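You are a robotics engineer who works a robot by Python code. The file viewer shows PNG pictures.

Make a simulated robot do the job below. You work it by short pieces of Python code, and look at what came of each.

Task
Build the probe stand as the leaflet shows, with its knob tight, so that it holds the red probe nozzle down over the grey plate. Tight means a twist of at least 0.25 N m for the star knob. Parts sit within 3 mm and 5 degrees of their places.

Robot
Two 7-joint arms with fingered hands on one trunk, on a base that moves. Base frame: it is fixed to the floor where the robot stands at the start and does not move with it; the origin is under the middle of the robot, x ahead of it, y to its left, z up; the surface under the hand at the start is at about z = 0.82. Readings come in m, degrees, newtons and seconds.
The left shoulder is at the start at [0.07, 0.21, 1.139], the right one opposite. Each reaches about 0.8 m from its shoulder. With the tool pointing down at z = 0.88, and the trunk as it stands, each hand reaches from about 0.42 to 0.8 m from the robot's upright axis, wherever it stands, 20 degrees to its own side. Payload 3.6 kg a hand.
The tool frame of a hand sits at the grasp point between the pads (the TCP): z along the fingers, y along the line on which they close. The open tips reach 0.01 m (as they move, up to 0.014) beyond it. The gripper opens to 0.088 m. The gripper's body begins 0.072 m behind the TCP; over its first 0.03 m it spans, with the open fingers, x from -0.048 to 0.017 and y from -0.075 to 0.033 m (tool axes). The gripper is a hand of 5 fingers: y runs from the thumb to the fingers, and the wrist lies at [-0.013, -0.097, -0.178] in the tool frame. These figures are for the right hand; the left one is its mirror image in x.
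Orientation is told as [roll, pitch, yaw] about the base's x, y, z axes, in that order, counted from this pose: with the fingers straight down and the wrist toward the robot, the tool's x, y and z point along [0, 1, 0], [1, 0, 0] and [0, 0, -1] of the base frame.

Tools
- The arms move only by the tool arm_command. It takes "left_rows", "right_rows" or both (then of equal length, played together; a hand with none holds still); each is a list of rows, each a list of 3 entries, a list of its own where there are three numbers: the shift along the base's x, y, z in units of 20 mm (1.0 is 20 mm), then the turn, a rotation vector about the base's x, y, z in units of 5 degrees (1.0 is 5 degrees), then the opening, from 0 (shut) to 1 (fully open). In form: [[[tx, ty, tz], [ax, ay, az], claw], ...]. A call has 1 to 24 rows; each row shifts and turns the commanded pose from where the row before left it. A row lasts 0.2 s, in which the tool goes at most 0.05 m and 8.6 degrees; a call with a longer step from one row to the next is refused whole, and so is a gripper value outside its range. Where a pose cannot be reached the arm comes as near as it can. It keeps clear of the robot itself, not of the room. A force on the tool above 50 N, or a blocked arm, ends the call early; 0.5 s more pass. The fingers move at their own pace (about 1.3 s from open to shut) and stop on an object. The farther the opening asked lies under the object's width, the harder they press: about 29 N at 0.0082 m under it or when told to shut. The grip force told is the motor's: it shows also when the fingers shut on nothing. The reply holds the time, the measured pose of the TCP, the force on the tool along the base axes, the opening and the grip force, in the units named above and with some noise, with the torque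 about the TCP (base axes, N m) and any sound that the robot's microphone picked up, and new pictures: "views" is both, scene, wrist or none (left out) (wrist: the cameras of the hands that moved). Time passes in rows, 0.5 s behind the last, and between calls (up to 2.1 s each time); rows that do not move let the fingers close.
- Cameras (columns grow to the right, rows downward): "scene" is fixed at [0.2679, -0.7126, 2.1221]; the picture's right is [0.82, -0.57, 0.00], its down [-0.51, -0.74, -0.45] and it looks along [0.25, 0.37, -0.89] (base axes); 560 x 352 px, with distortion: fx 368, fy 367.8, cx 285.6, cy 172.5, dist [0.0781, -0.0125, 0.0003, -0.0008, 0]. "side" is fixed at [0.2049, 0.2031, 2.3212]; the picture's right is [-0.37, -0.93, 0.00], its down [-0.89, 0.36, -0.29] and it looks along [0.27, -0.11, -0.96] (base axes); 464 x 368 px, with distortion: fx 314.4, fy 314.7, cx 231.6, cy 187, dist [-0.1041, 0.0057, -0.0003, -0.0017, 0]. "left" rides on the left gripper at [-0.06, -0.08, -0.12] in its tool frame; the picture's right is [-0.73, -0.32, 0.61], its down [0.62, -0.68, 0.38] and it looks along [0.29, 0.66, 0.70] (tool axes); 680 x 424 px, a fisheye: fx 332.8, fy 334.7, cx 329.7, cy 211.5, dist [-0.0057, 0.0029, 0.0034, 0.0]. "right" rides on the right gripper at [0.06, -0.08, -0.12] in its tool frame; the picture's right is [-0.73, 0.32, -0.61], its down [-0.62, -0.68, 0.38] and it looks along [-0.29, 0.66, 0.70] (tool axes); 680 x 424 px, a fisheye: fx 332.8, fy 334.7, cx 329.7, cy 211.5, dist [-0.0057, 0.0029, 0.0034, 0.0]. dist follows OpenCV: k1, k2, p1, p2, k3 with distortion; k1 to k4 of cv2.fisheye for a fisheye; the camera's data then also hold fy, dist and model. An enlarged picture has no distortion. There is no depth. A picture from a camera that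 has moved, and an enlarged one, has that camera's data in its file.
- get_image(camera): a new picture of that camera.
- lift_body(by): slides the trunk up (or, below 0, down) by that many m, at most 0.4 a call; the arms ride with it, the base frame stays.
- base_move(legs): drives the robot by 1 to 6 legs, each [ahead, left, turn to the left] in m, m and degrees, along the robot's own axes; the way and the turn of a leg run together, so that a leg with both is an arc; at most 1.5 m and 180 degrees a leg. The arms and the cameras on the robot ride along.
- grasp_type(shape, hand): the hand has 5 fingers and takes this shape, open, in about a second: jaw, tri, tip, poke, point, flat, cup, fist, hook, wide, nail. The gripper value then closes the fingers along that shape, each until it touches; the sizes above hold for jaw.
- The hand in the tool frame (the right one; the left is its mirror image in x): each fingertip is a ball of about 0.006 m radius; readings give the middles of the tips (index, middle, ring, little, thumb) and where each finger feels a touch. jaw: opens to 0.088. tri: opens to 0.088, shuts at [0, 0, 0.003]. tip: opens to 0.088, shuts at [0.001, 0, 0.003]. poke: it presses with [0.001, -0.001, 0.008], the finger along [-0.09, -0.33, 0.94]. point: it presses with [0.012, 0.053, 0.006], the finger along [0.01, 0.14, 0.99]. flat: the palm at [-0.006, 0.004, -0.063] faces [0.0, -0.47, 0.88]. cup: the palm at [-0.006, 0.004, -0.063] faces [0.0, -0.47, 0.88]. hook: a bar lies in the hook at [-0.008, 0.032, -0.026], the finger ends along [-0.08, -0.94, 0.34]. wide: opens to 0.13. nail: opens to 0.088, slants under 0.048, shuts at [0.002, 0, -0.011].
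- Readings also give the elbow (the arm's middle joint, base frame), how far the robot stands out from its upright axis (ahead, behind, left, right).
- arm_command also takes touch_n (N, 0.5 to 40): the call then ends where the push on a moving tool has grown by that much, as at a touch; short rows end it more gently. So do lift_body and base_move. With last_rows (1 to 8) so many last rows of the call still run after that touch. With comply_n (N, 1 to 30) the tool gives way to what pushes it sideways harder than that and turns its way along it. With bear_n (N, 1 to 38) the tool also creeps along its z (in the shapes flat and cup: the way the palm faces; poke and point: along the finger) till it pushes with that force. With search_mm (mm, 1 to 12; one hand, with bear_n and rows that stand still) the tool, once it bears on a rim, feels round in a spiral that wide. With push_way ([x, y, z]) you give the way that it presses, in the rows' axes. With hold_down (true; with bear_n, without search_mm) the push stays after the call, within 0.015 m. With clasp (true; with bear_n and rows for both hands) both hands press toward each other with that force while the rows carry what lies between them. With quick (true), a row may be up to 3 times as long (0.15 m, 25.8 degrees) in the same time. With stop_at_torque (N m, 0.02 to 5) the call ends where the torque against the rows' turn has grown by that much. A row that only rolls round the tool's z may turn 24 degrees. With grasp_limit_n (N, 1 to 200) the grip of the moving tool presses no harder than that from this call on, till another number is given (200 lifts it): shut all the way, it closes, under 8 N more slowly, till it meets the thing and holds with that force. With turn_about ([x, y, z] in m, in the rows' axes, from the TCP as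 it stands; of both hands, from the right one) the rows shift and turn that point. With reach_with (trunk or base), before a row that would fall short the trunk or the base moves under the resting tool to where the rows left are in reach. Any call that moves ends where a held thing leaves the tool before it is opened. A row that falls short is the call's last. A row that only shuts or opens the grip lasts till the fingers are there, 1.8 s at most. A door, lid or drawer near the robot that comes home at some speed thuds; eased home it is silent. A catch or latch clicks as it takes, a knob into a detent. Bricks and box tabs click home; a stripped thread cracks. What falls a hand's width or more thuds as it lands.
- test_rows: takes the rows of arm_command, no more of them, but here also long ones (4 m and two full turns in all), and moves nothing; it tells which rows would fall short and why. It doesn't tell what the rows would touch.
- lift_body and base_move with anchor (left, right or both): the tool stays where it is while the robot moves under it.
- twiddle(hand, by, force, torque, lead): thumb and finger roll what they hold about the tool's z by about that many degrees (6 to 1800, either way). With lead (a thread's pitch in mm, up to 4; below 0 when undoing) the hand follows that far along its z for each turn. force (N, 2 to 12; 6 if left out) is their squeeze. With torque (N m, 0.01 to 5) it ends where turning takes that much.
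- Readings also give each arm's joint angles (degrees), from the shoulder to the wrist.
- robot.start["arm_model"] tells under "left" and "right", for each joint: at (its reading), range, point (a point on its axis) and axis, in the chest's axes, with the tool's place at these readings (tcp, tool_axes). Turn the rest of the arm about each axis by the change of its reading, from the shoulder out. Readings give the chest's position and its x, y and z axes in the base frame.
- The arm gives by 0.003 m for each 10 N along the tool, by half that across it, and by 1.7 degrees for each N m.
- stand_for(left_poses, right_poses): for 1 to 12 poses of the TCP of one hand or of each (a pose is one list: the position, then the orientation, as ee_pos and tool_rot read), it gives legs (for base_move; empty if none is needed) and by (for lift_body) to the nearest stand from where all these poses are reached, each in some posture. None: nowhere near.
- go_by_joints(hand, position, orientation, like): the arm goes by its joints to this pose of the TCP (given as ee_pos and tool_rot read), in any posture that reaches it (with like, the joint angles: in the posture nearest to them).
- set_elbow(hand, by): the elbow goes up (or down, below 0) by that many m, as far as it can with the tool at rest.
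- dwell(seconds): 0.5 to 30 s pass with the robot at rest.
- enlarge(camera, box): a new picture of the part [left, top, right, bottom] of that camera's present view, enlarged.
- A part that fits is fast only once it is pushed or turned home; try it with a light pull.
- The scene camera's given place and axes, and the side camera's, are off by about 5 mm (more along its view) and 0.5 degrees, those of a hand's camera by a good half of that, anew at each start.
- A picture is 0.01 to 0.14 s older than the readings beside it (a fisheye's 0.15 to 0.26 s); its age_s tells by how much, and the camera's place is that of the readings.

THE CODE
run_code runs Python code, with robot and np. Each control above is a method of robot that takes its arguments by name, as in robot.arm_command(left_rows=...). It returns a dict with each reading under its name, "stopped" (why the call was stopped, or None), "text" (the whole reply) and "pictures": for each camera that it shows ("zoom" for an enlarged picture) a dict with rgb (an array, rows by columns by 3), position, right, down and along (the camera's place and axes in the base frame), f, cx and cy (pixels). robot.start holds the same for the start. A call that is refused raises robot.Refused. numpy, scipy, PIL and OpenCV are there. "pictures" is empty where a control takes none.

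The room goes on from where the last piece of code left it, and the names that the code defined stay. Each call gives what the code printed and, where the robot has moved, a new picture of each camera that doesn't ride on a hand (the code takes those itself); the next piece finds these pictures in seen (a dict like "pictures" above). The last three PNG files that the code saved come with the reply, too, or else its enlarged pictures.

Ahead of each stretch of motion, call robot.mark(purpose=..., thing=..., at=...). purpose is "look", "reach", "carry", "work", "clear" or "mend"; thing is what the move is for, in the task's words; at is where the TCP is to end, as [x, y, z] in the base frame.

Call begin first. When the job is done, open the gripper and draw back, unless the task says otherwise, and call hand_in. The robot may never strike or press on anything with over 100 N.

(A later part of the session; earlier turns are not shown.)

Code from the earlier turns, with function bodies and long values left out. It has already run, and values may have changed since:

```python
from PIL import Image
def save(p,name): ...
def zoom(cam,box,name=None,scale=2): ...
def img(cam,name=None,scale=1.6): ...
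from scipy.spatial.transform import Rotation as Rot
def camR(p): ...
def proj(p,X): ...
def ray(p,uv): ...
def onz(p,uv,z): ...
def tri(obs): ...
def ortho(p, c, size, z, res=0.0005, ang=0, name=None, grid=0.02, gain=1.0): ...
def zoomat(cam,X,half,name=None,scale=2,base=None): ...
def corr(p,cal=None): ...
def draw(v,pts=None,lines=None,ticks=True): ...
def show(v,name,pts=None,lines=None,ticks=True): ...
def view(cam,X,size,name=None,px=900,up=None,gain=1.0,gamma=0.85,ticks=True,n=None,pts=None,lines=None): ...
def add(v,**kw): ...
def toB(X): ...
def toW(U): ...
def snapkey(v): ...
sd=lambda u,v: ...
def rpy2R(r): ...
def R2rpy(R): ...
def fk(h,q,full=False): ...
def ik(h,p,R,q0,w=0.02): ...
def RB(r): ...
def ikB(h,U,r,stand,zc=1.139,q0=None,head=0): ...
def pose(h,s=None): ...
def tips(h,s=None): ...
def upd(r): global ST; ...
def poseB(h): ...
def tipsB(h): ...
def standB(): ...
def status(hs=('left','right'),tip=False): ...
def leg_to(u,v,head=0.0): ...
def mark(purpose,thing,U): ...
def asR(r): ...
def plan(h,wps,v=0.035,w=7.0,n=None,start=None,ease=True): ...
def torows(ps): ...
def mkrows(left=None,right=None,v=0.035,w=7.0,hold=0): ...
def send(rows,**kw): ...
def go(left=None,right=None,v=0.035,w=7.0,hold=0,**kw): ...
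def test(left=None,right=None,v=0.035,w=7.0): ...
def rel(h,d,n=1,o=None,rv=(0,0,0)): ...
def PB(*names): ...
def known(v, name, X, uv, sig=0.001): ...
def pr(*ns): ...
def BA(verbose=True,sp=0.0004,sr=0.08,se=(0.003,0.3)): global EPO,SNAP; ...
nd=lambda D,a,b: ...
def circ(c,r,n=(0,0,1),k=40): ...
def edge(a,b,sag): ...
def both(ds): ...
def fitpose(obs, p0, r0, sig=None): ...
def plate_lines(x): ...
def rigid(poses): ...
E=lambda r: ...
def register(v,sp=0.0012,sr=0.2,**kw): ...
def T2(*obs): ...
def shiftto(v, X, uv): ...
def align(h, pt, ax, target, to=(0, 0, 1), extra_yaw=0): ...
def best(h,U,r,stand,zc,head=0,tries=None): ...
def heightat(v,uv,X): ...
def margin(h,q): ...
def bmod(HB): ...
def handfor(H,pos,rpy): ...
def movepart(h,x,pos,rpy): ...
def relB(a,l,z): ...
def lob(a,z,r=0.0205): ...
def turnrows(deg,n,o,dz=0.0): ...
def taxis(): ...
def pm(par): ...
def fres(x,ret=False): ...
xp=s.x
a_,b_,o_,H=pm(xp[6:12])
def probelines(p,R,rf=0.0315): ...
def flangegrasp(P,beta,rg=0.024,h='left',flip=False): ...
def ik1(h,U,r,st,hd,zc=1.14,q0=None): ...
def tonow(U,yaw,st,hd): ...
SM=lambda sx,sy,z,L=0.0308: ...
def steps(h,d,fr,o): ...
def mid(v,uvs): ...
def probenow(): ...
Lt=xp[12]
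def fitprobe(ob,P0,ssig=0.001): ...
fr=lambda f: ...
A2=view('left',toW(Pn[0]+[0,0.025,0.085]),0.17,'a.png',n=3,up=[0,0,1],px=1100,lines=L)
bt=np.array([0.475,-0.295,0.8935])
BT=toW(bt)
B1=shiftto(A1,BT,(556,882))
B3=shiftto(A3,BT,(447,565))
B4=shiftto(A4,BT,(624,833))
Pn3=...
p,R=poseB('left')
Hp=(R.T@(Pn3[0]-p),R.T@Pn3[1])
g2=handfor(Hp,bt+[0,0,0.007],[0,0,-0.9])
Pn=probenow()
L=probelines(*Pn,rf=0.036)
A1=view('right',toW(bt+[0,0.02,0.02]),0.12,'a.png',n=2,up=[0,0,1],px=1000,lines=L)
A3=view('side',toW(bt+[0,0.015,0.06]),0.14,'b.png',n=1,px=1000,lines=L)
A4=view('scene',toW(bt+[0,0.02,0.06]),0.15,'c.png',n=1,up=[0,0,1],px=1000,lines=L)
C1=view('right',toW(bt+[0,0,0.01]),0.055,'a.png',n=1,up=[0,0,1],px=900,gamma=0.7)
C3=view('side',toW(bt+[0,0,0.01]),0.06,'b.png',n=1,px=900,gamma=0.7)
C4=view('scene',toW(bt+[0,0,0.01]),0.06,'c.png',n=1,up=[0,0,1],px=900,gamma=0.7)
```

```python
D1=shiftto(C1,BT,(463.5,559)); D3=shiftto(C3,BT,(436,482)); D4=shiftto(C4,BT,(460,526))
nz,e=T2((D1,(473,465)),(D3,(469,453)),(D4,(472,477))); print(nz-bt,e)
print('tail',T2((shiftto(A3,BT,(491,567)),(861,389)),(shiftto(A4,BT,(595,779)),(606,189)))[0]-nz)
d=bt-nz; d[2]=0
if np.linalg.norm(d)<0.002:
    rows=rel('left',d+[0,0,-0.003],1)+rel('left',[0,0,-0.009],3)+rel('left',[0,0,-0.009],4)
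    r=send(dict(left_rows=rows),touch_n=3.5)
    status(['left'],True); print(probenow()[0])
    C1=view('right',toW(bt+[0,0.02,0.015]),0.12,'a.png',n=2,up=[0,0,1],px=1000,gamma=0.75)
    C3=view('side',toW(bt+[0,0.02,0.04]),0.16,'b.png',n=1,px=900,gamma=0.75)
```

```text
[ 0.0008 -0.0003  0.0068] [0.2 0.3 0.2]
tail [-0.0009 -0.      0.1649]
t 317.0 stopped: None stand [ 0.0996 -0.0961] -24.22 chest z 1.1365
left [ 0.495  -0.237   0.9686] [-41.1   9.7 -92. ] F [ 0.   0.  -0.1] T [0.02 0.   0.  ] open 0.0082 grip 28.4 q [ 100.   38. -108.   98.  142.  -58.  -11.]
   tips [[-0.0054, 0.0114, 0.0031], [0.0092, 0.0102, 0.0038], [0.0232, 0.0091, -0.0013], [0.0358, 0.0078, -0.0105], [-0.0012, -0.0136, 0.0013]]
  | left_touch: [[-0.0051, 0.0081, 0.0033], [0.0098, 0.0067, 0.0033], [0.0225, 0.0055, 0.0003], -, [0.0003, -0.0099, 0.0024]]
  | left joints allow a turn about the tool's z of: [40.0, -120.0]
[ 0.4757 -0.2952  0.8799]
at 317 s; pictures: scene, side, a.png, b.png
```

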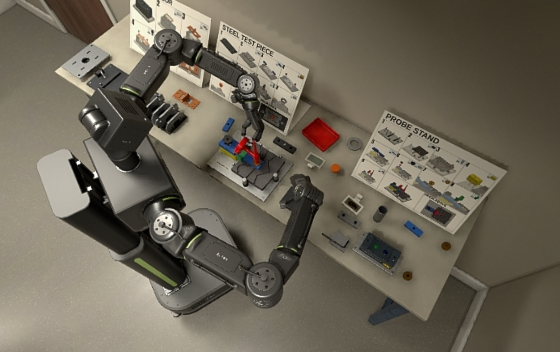

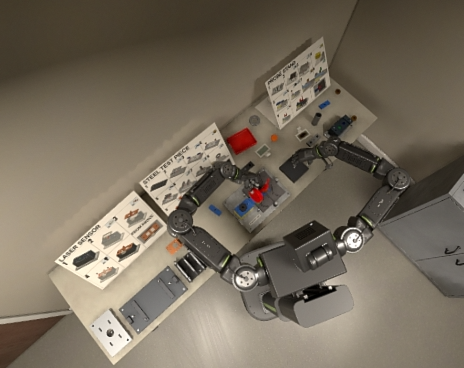

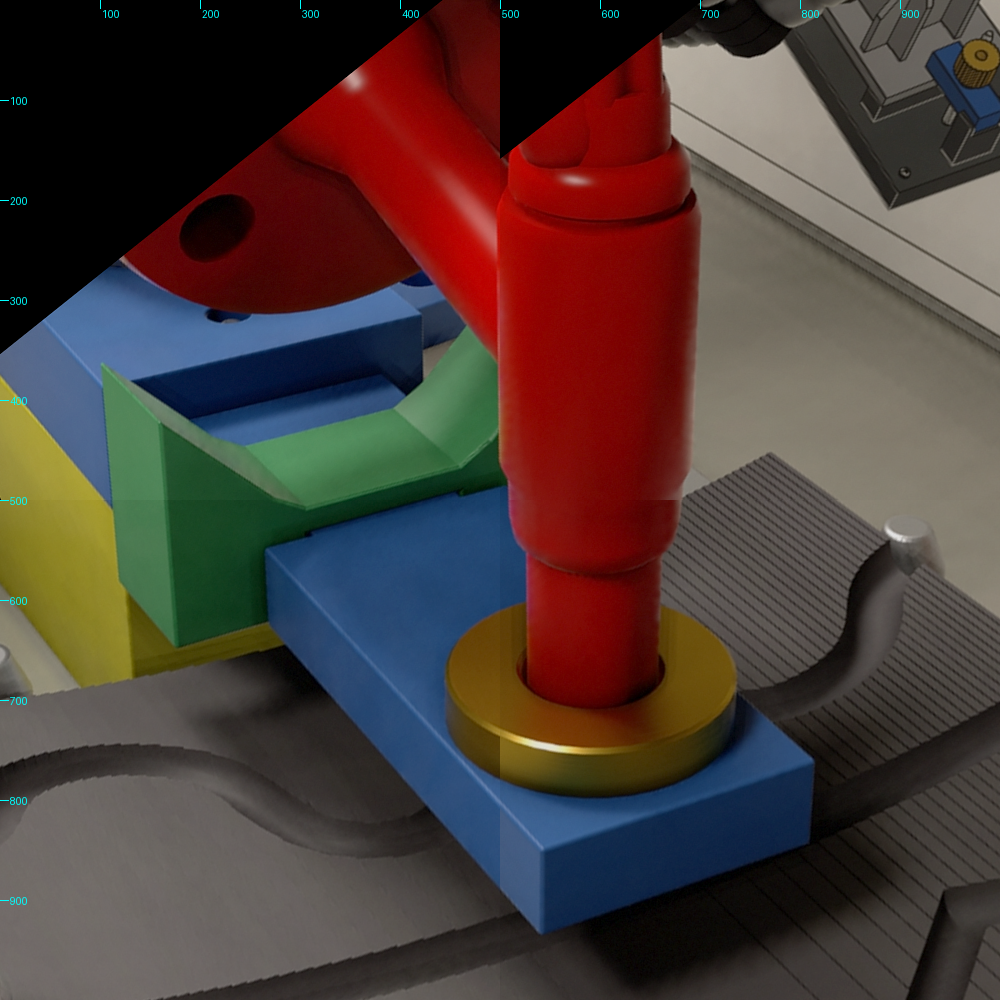

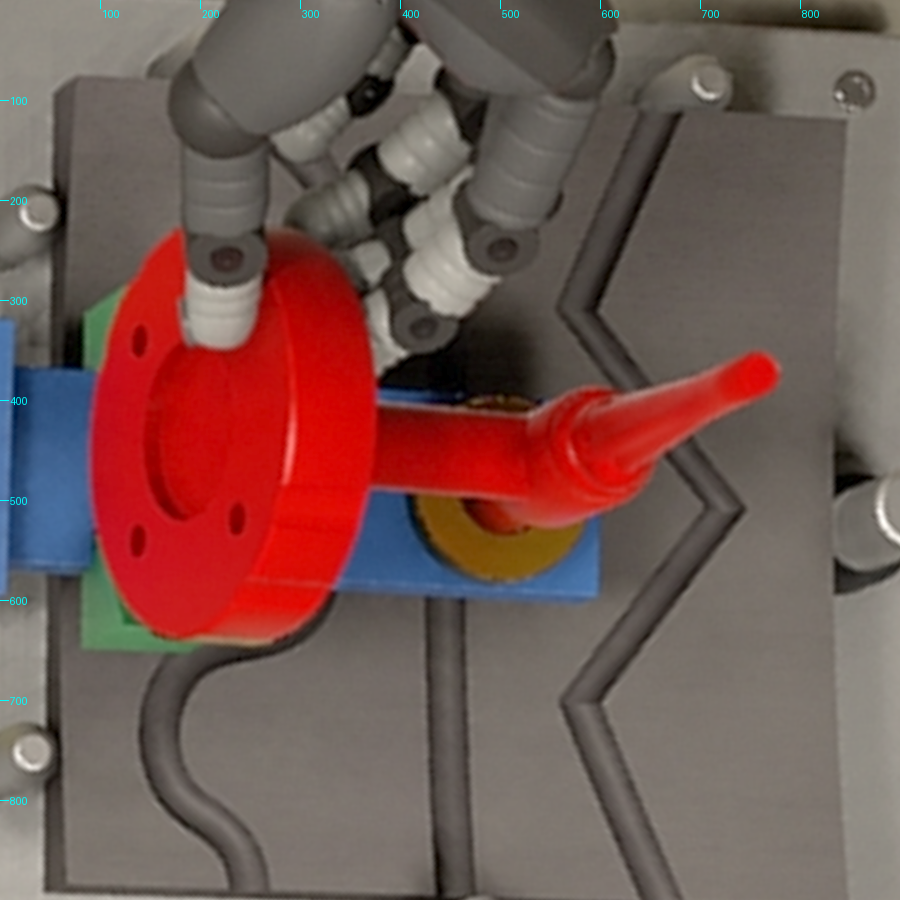

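```python
rows=rel('left',[0,0,-0.012],3)+rel('left',[0,0,-0.011],6)
r=send(dict(left_rows=rows),touch_n=4)
status(['left'],True); print(probenow()[0])
C1=view('right',toW(bt+[0,0.025,0.01]),0.13,'a.png',n=2,up=[0,0,1],px=1000,gamma=0.7)
C3=view('side',toW(bt+[0,0.03,0.04]),0.16,'b.png',n=1,px=900,gamma=0.75)
C4=view('scene',toW(bt+[0,0.03,0.04]),0.16,'c.png',n=1,up=[0,0,1],px=900,gamma=0.75)
```

```text
t 319.3 stopped: stopped in row 9 (left hand): the force on the tool changed by as much as was asked; the commanded pose now lies on the row's line, as far along as the tool got stand [ 0.0996 -0.0961] -24.22 chest z 1.1364
left [ 0.4941 -0.2377  0.9505] [-41.1   9.8 -92. ] F [0.5 0.9 1. ] T [ 0.08  0.01 -0.04] open 0.0084 grip 29.1 q [  98.   38. -108.   97.  141.  -57.  -12.]
   tips [[-0.0044, 0.0099, 0.0029], [0.0117, 0.0096, 0.0028], [0.0232, 0.0091, -0.0013], [0.0358, 0.0078, -0.0105], [-0.0002, -0.0148, 0.0021]]
  | left_touch: [[-0.0055, 0.0074, 0.0029], [0.0106, 0.0064, 0.0031], [0.0226, 0.0051, -0.0002], -, [0.0015, -0.0108, 0.002]]
  | left joints allow a turn about the tool's z of: [40.0, -120.0]
  | stopped in row 9 (left hand): the force on the tool changed by as much as was asked; the commanded pose now lies on the row's line, as far along as the tool got
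[ 0.4748 -0.2958  0.8617]
at 319 s; pictures: scene, side, a.png, b.png, c.png
```

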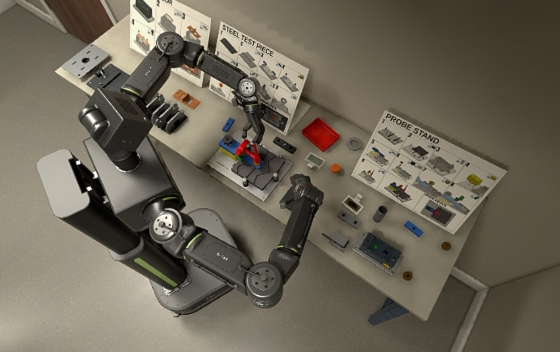

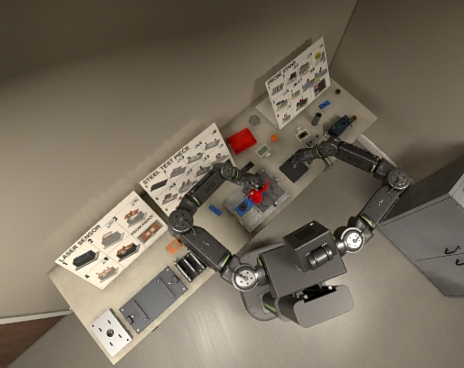

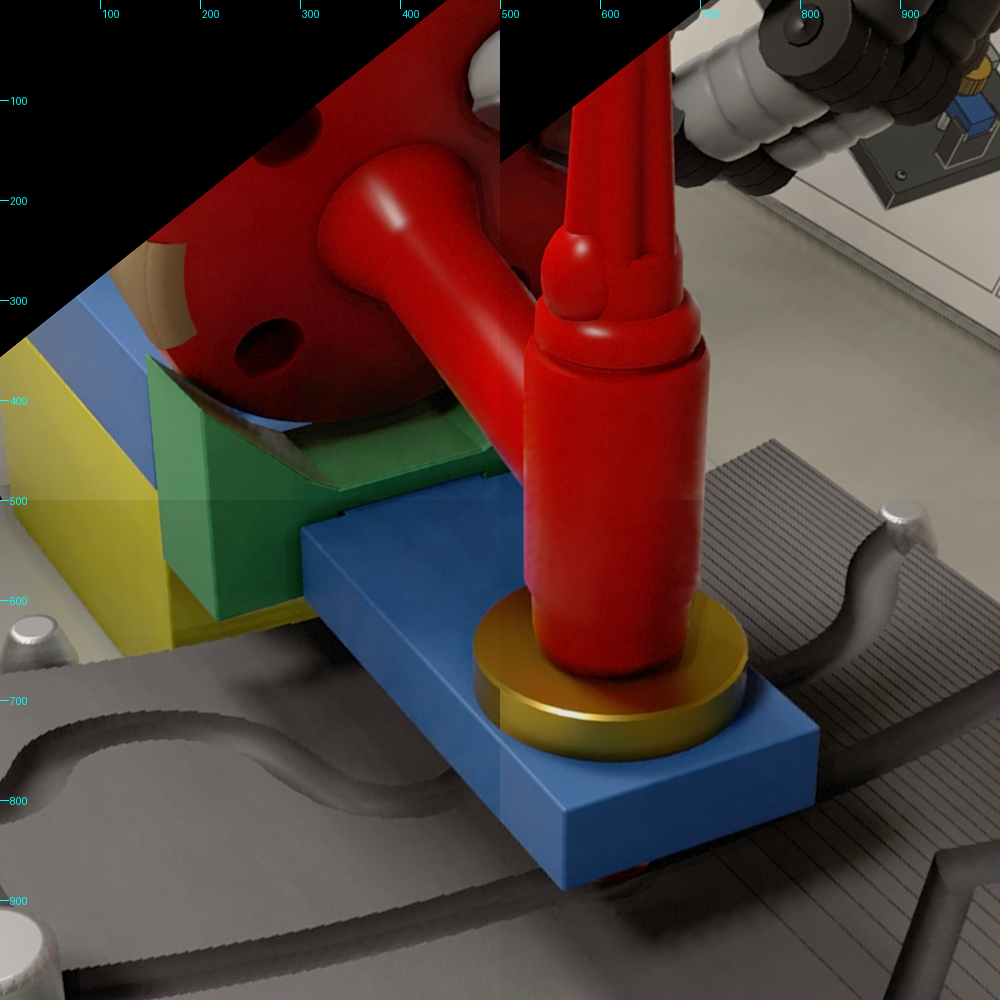

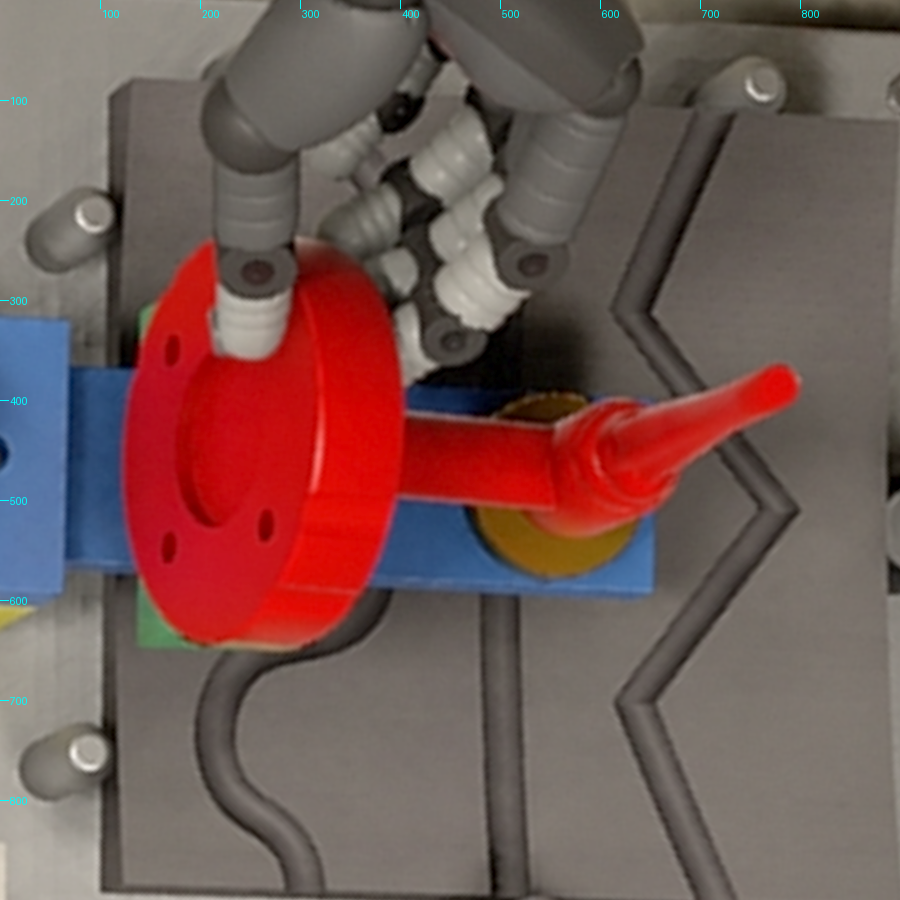

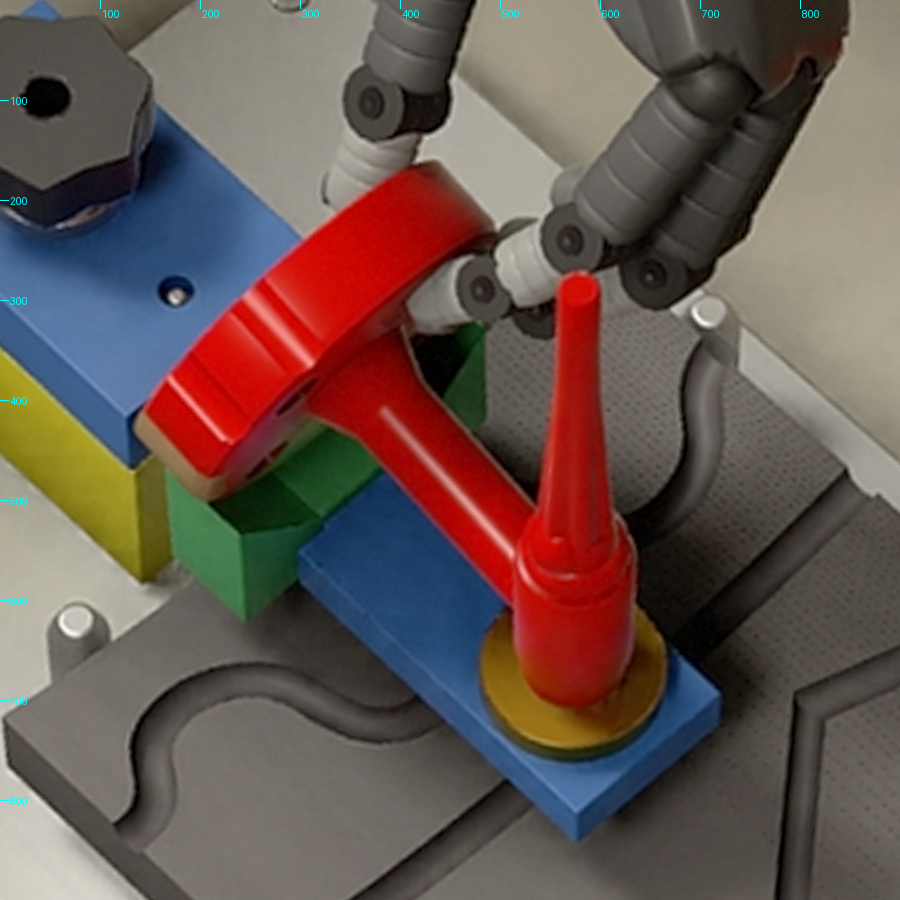

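```python
p,R=poseB('left'); zb=-R[:,2]
Lw=[(p+zb*0.035,None,0.45,0.018),(p+zb*0.06+[0,0.02,0.01],None,0.6),(p+zb*0.06+[0,0.10,0.04],Rot.from_rotvec(np.radians([0,-20,0])).as_matrix()@R,0.7)]
test(left=Lw)
mark('clear','red probe',Lw[-1][0])
send(dict(left_rows=rel('left',[0,0,0],1,o=0.42)))
status(['left'],True)
r=go(left=Lw,hold=1)
status(['left','right'],True)
C1=view('right',toW(bt+[0,0.025,0.01]),0.13,'a.png',n=2,up=[0,0,1],px=1000,gamma=0.7)
C3=view('side',toW([0.477,-0.255,0.88]),0.32,'b.png',n=2,px=1200,gamma=0.8)
C4=view('scene',toW([0.477,-0.255,0.90]),0.34,'c.png',n=2,up=[0,0,1],px=1200,gamma=0.8)
```

```text
8 rows: every row is in reach
left fingertips at the last pose, as now bent (base frame): [[0.549, 0.042, 1.033], [0.563, 0.049, 1.027], [0.574, 0.054, 1.027], [0.588, 0.061, 1.031], [0.545, 0.066, 1.036]]
t 320.8 stopped: None stand [ 0.0996 -0.0961] -24.22 chest z 1.1365
left [ 0.4941 -0.2371  0.9513] [-41.1   9.7 -92. ] F [ 0.4 -0.6  0.2] T [ 0.01  0.01 -0.01] open 0.0362 grip 0.0 q [  98.   38. -108.   97.  141.  -57.  -12.]
   tips [[-0.0047, 0.023, 0.0028], [0.0085, 0.025, 0.0028], [0.024, 0.024, 0.0003], [0.0358, 0.026, -0.0094], [-0.0002, -0.0264, 0.003]]
  | left joints allow a turn about the tool's z of: [40.0, -120.0]
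t 322.7 stopped: None stand [ 0.0996 -0.0961] -24.22 chest z 1.1345
left [ 0.5347 -0.1479  1.0335] [-20.9   9.8 -88.5] F [-0.6  0.1 -0.8] T [-0.02  0.01 -0.06] open 0.0631 grip 0.0 q [ 115.   55. -107.  110.  128.  -65.   -8.]
   tips [[-0.0052, 0.0367, 0.0046], [0.0087, 0.0373, 0.002], [0.0227, 0.0373, 0.0001], [0.0362, 0.0381, -0.011], [0.0001, -0.0371, 0.0022]]
right [ 0.4396 -0.4989  0.9398] [ 0.3 -0.1 46.5] F [-0.3 -0.2  0.7] T [ 0.02 -0.01  0.01] open 0.0476 grip 0.0 q [ 106.   67. -112.  108.  118.  -50.  -41.]
   tips [[0.0053, 0.0298, 0.0033], [-0.0091, 0.0297, 0.0028], [-0.023, 0.0303, 0.0004], [-0.036, 0.0318, -0.0093], [0.0005, -0.0301, 0.0024]]
  | left joints allow a turn about the tool's z of: [40.0, -130.0]
at 323 s; pictures: scene, side, a.png, b.png, c.png
```

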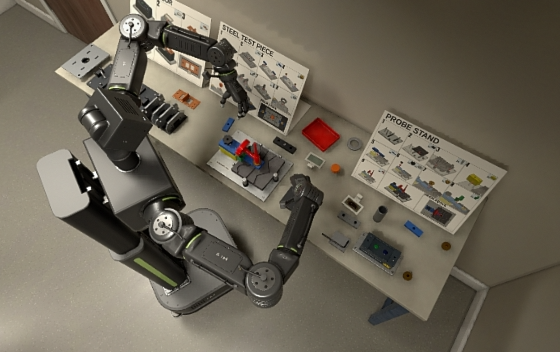

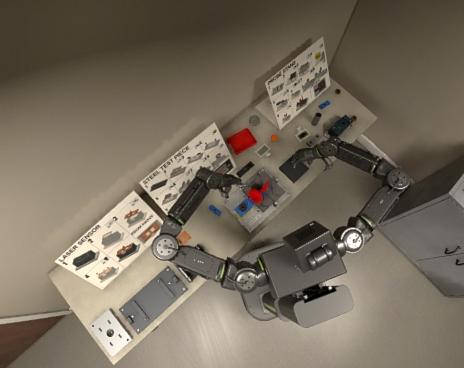

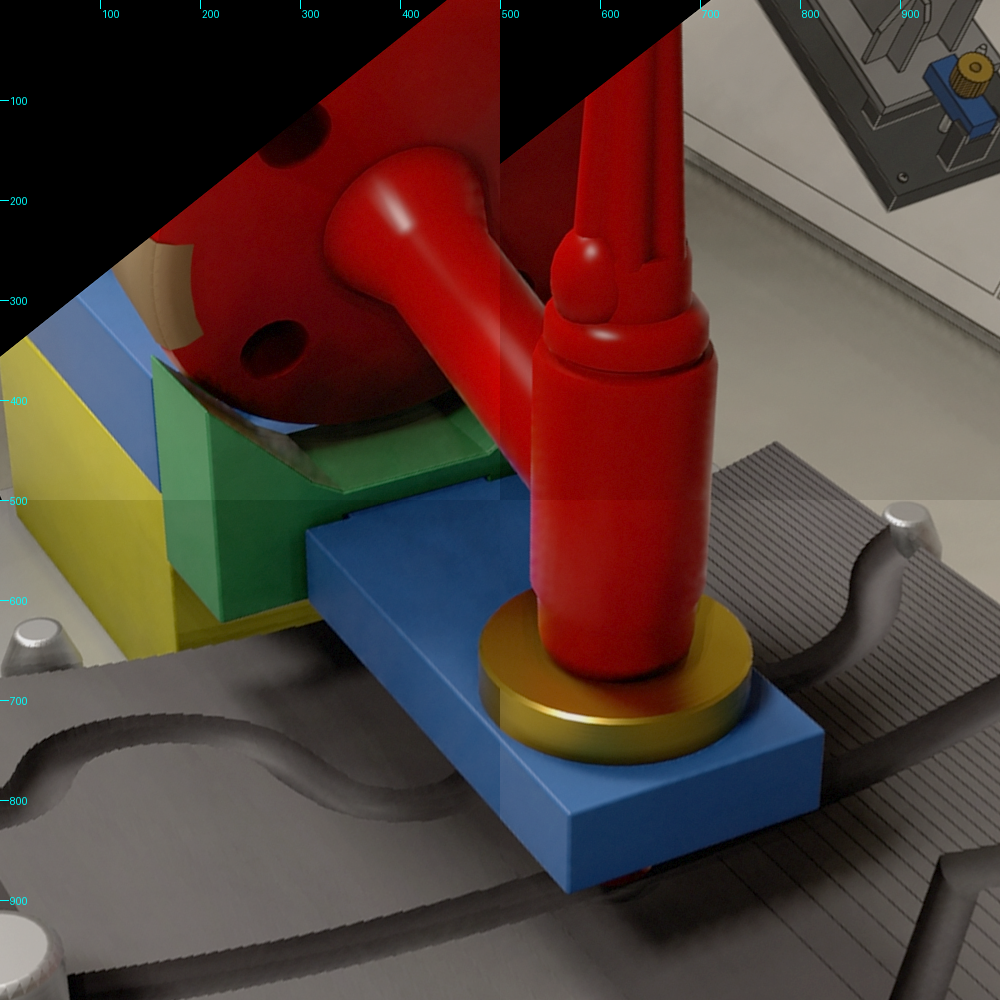

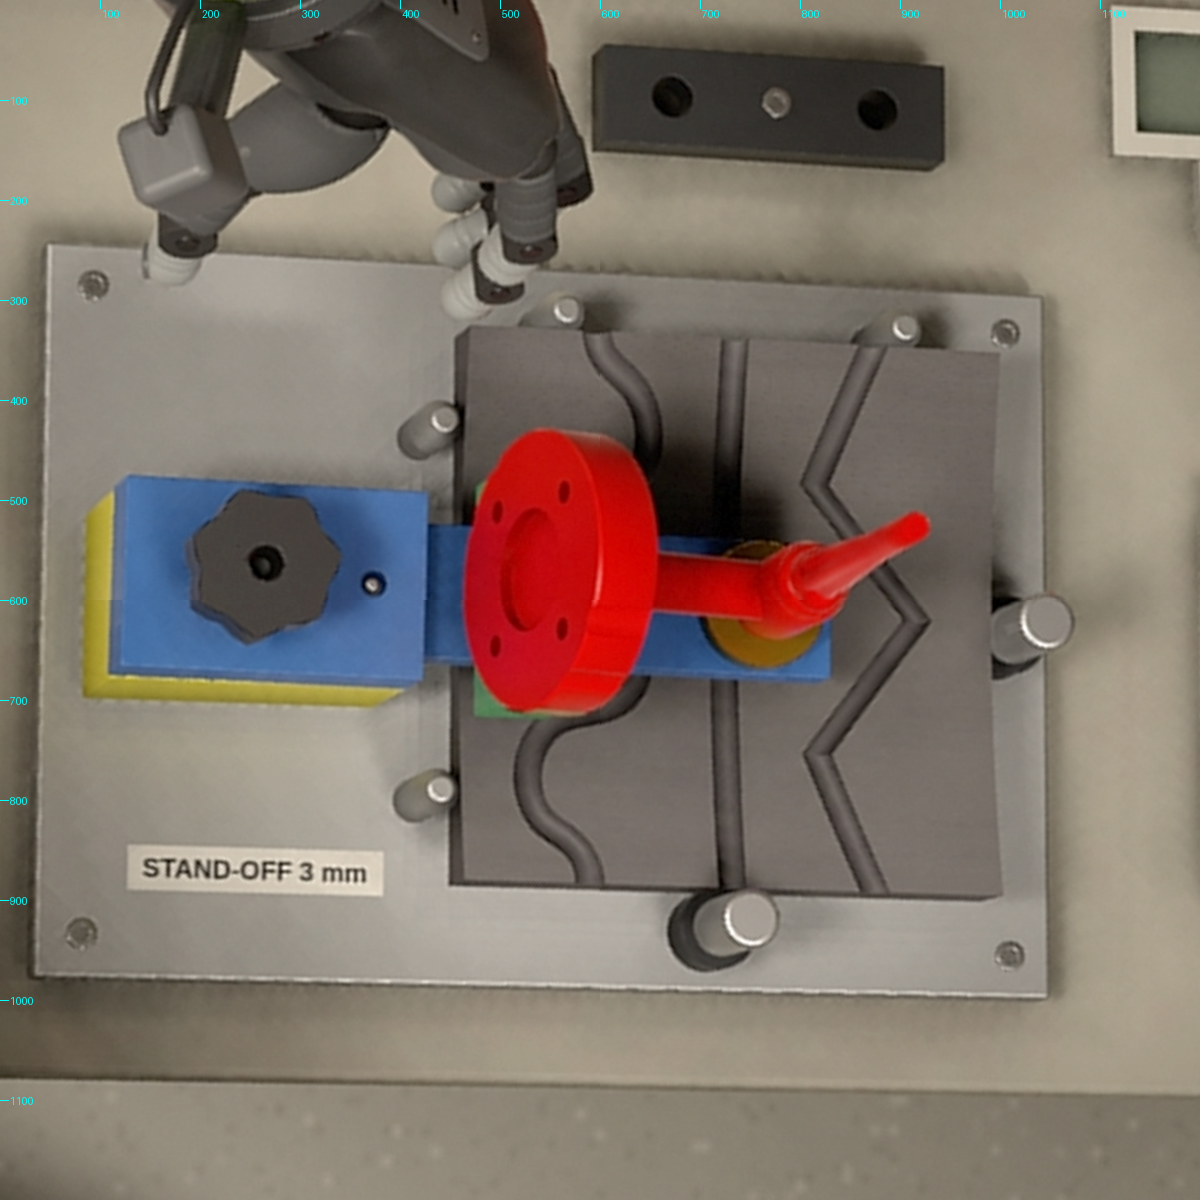

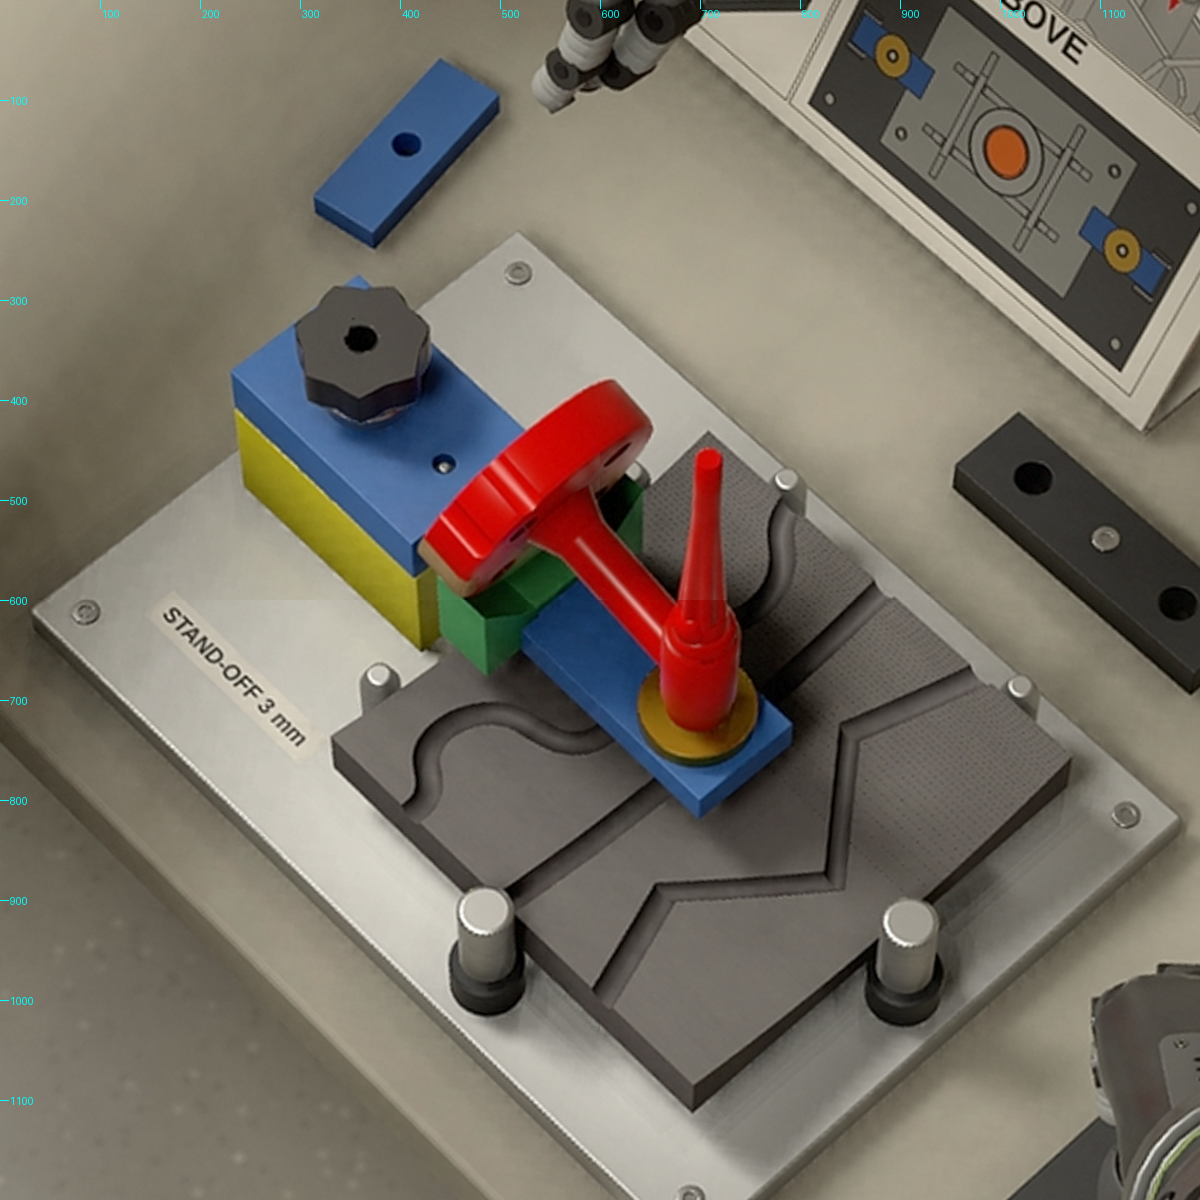

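```python
E3=register(C3,sp=0.003,FL=(93,285),FR=(1005,333),NL=(81,934),NR=(1010,956),P1=(568,311),P2=(906,328),P3=(444,417),P4=(439,789))
E4=register(C4,sp=0.003,FL=(518,273),FR=(1126,815),NL=(86,612),P1=(786,480),P2=(1020,686),P4=(378,674))
Pe=fitprobe([(E3,H(xp[9],0),(564,492)),(E3,H(xp[9],3),(498,511)),(E3,H(xp[9],2),(495,646)),(E3,H(xp[9],1),(562,628)),(E3,[0,0,Lt],(916,526)),(E4,[0,0,Lt],(709,460)),(E4,H(xp[8],0),(618,455)),(E4,H(xp[8],1),(524,533)),(E4,[0,0,0.033],(699,704)),(E3,[0,0,0.033],(763,603))],(np.array([0.475,-0.295,0.861]),np.eye(3)),ssig=0.0003)
print(Rot.from_matrix(Pe[1]).as_euler('xyz',degrees=True),'tail',Pe[0]+Pe[1][:,2]*Lt)
print('bushing',T2((E3,(763,603)),(E4,(698,703))),'knob',T2((E3,(266,564)),(E4,(361,338))))
print('plate corners',[T2((E3,a),(E4,b))[0] for a,b in (((470,327),(709,431)),((1000,353),(1071,759)),((1002,893),(694,1083)),((464,880),(332,738)))])
C2=view('left',toW([0.476,-0.24,0.925]),0.17,'a.png',n=3,up=[0,0,1],px=1000,gamma=0.75)
ims=[]
for c in ('scene','side'):
    a=Image.fromarray(robot.start['pictures'][c]['rgb']); b=Image.fromarray(img(c)['rgb'])
    w,h=a.size; o=Image.new('RGB',(w*2,h*4)); o.paste(a.resize((w*2,h*2),Image.LANCZOS),(0,0)); o.paste(b.resize((w*2,h*2),Image.LANCZOS),(0,h*2)); o.save('b.png' if c=='scene' else 'c.png')
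```

```text
reg [0.06 0.03 0.  ] [ 0.5 -1.9 -0.6] res mm 0.69
reg [ 0.02 -0.01 -0.03] [-0.7 -0.1 -0. ] res mm 0.42
nozzle [ 0.4759 -0.2965  0.8611] turn [ 0.1  0.2 -0.2] res 1.7 shifts [ 0.  0. -0. -0.]
[ 0.0998  0.2347 -0.1769] tail [ 0.4766 -0.2968  1.0263]
bushing (array([ 0.476 , -0.296 ,  0.8946]), array([0.1, 0.1])) knob (array([ 0.4768, -0.1557,  0.925 ]), array([0.3, 0.3]))
plate corners [array([ 0.5523, -0.2222,  0.8678]), array([ 0.5518, -0.3722,  0.8668]), array([ 0.4026, -0.3709,  0.8683]), array([ 0.4029, -0.2213,  0.8666])]
at 323 s; pictures: a.png, b.png, c.png
```

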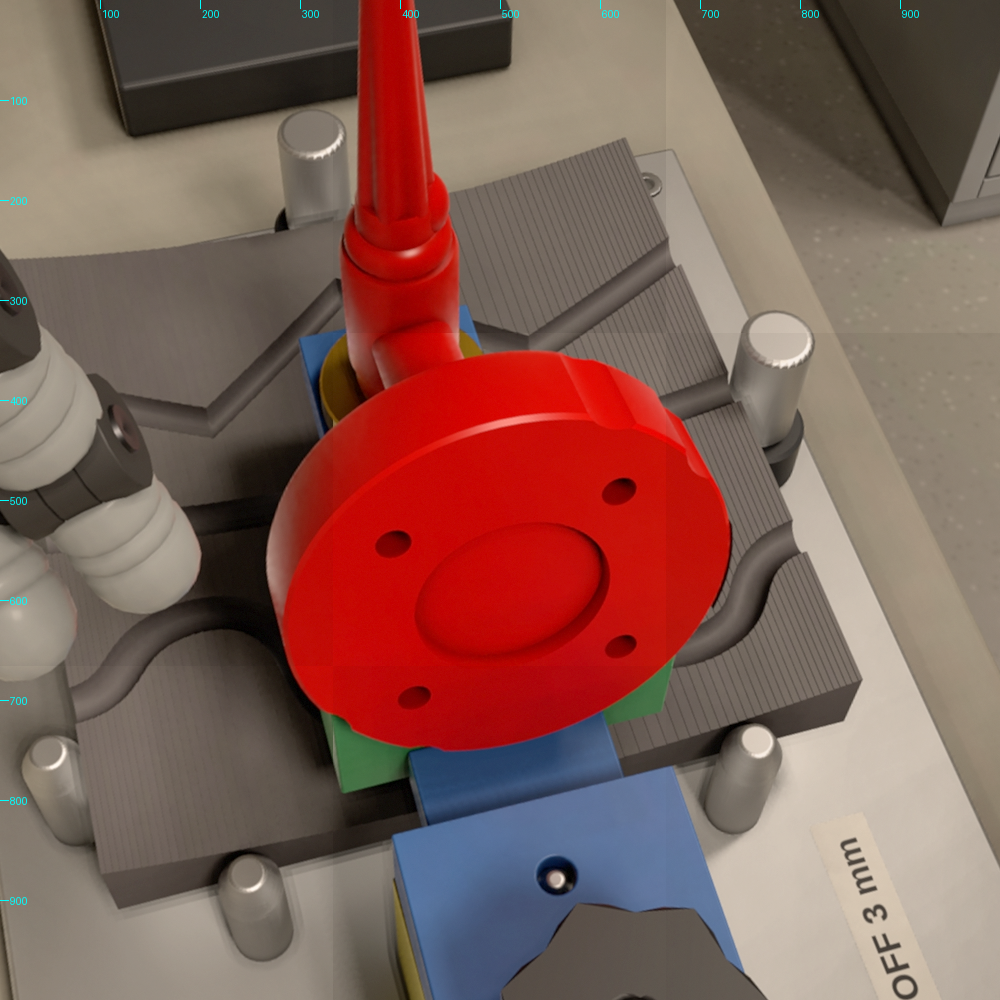

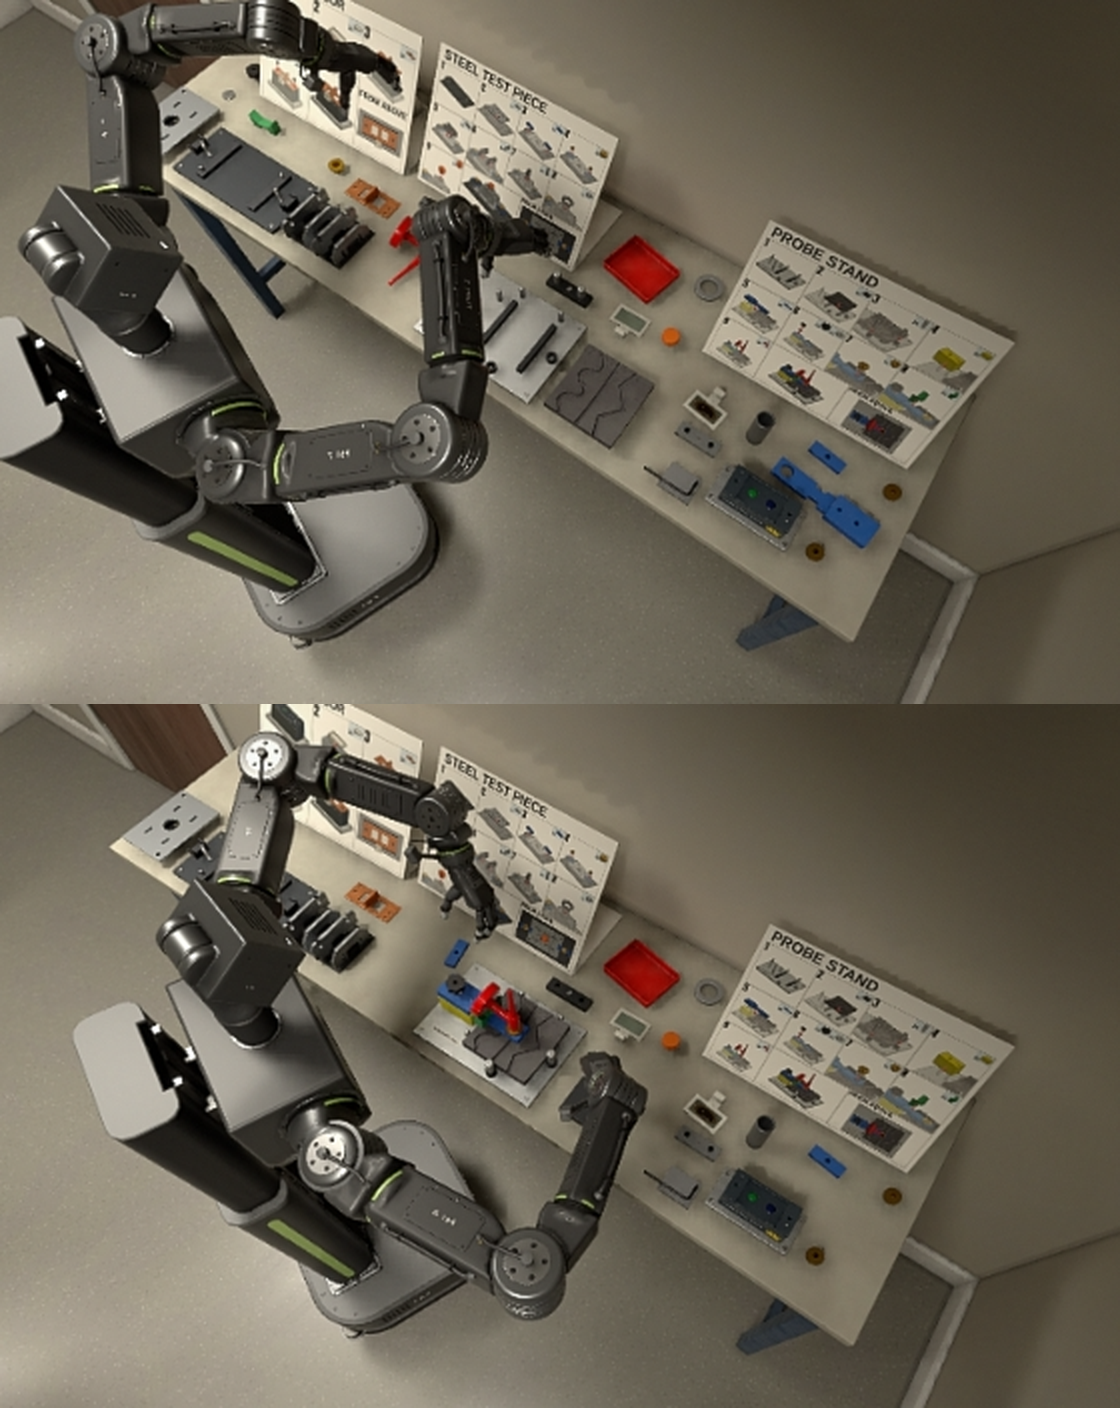

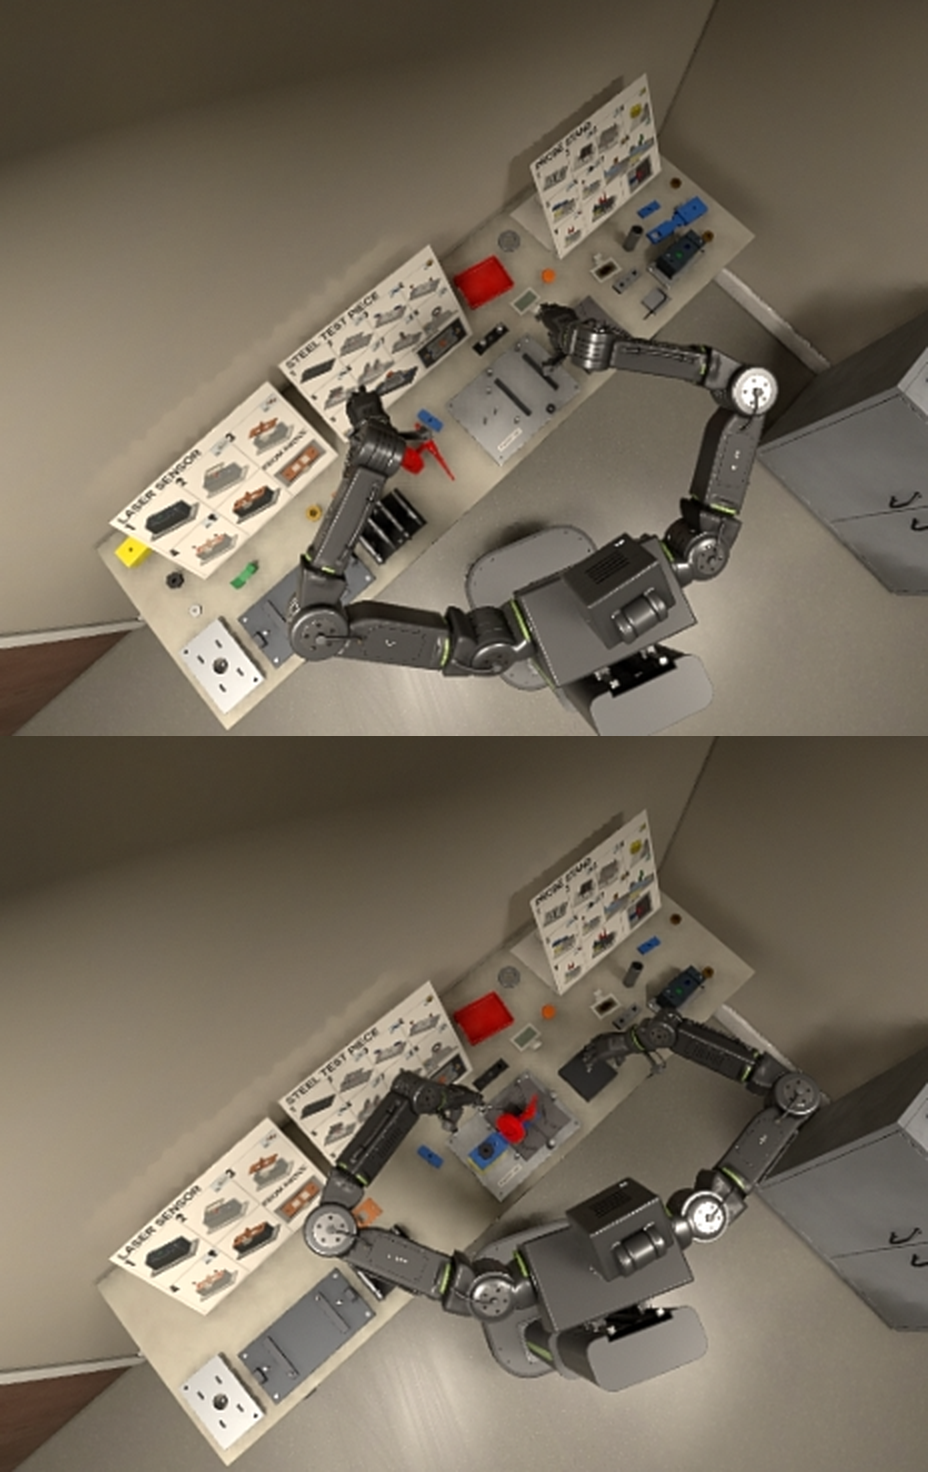

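Request:
hand_in()

```text
Handed in.
```

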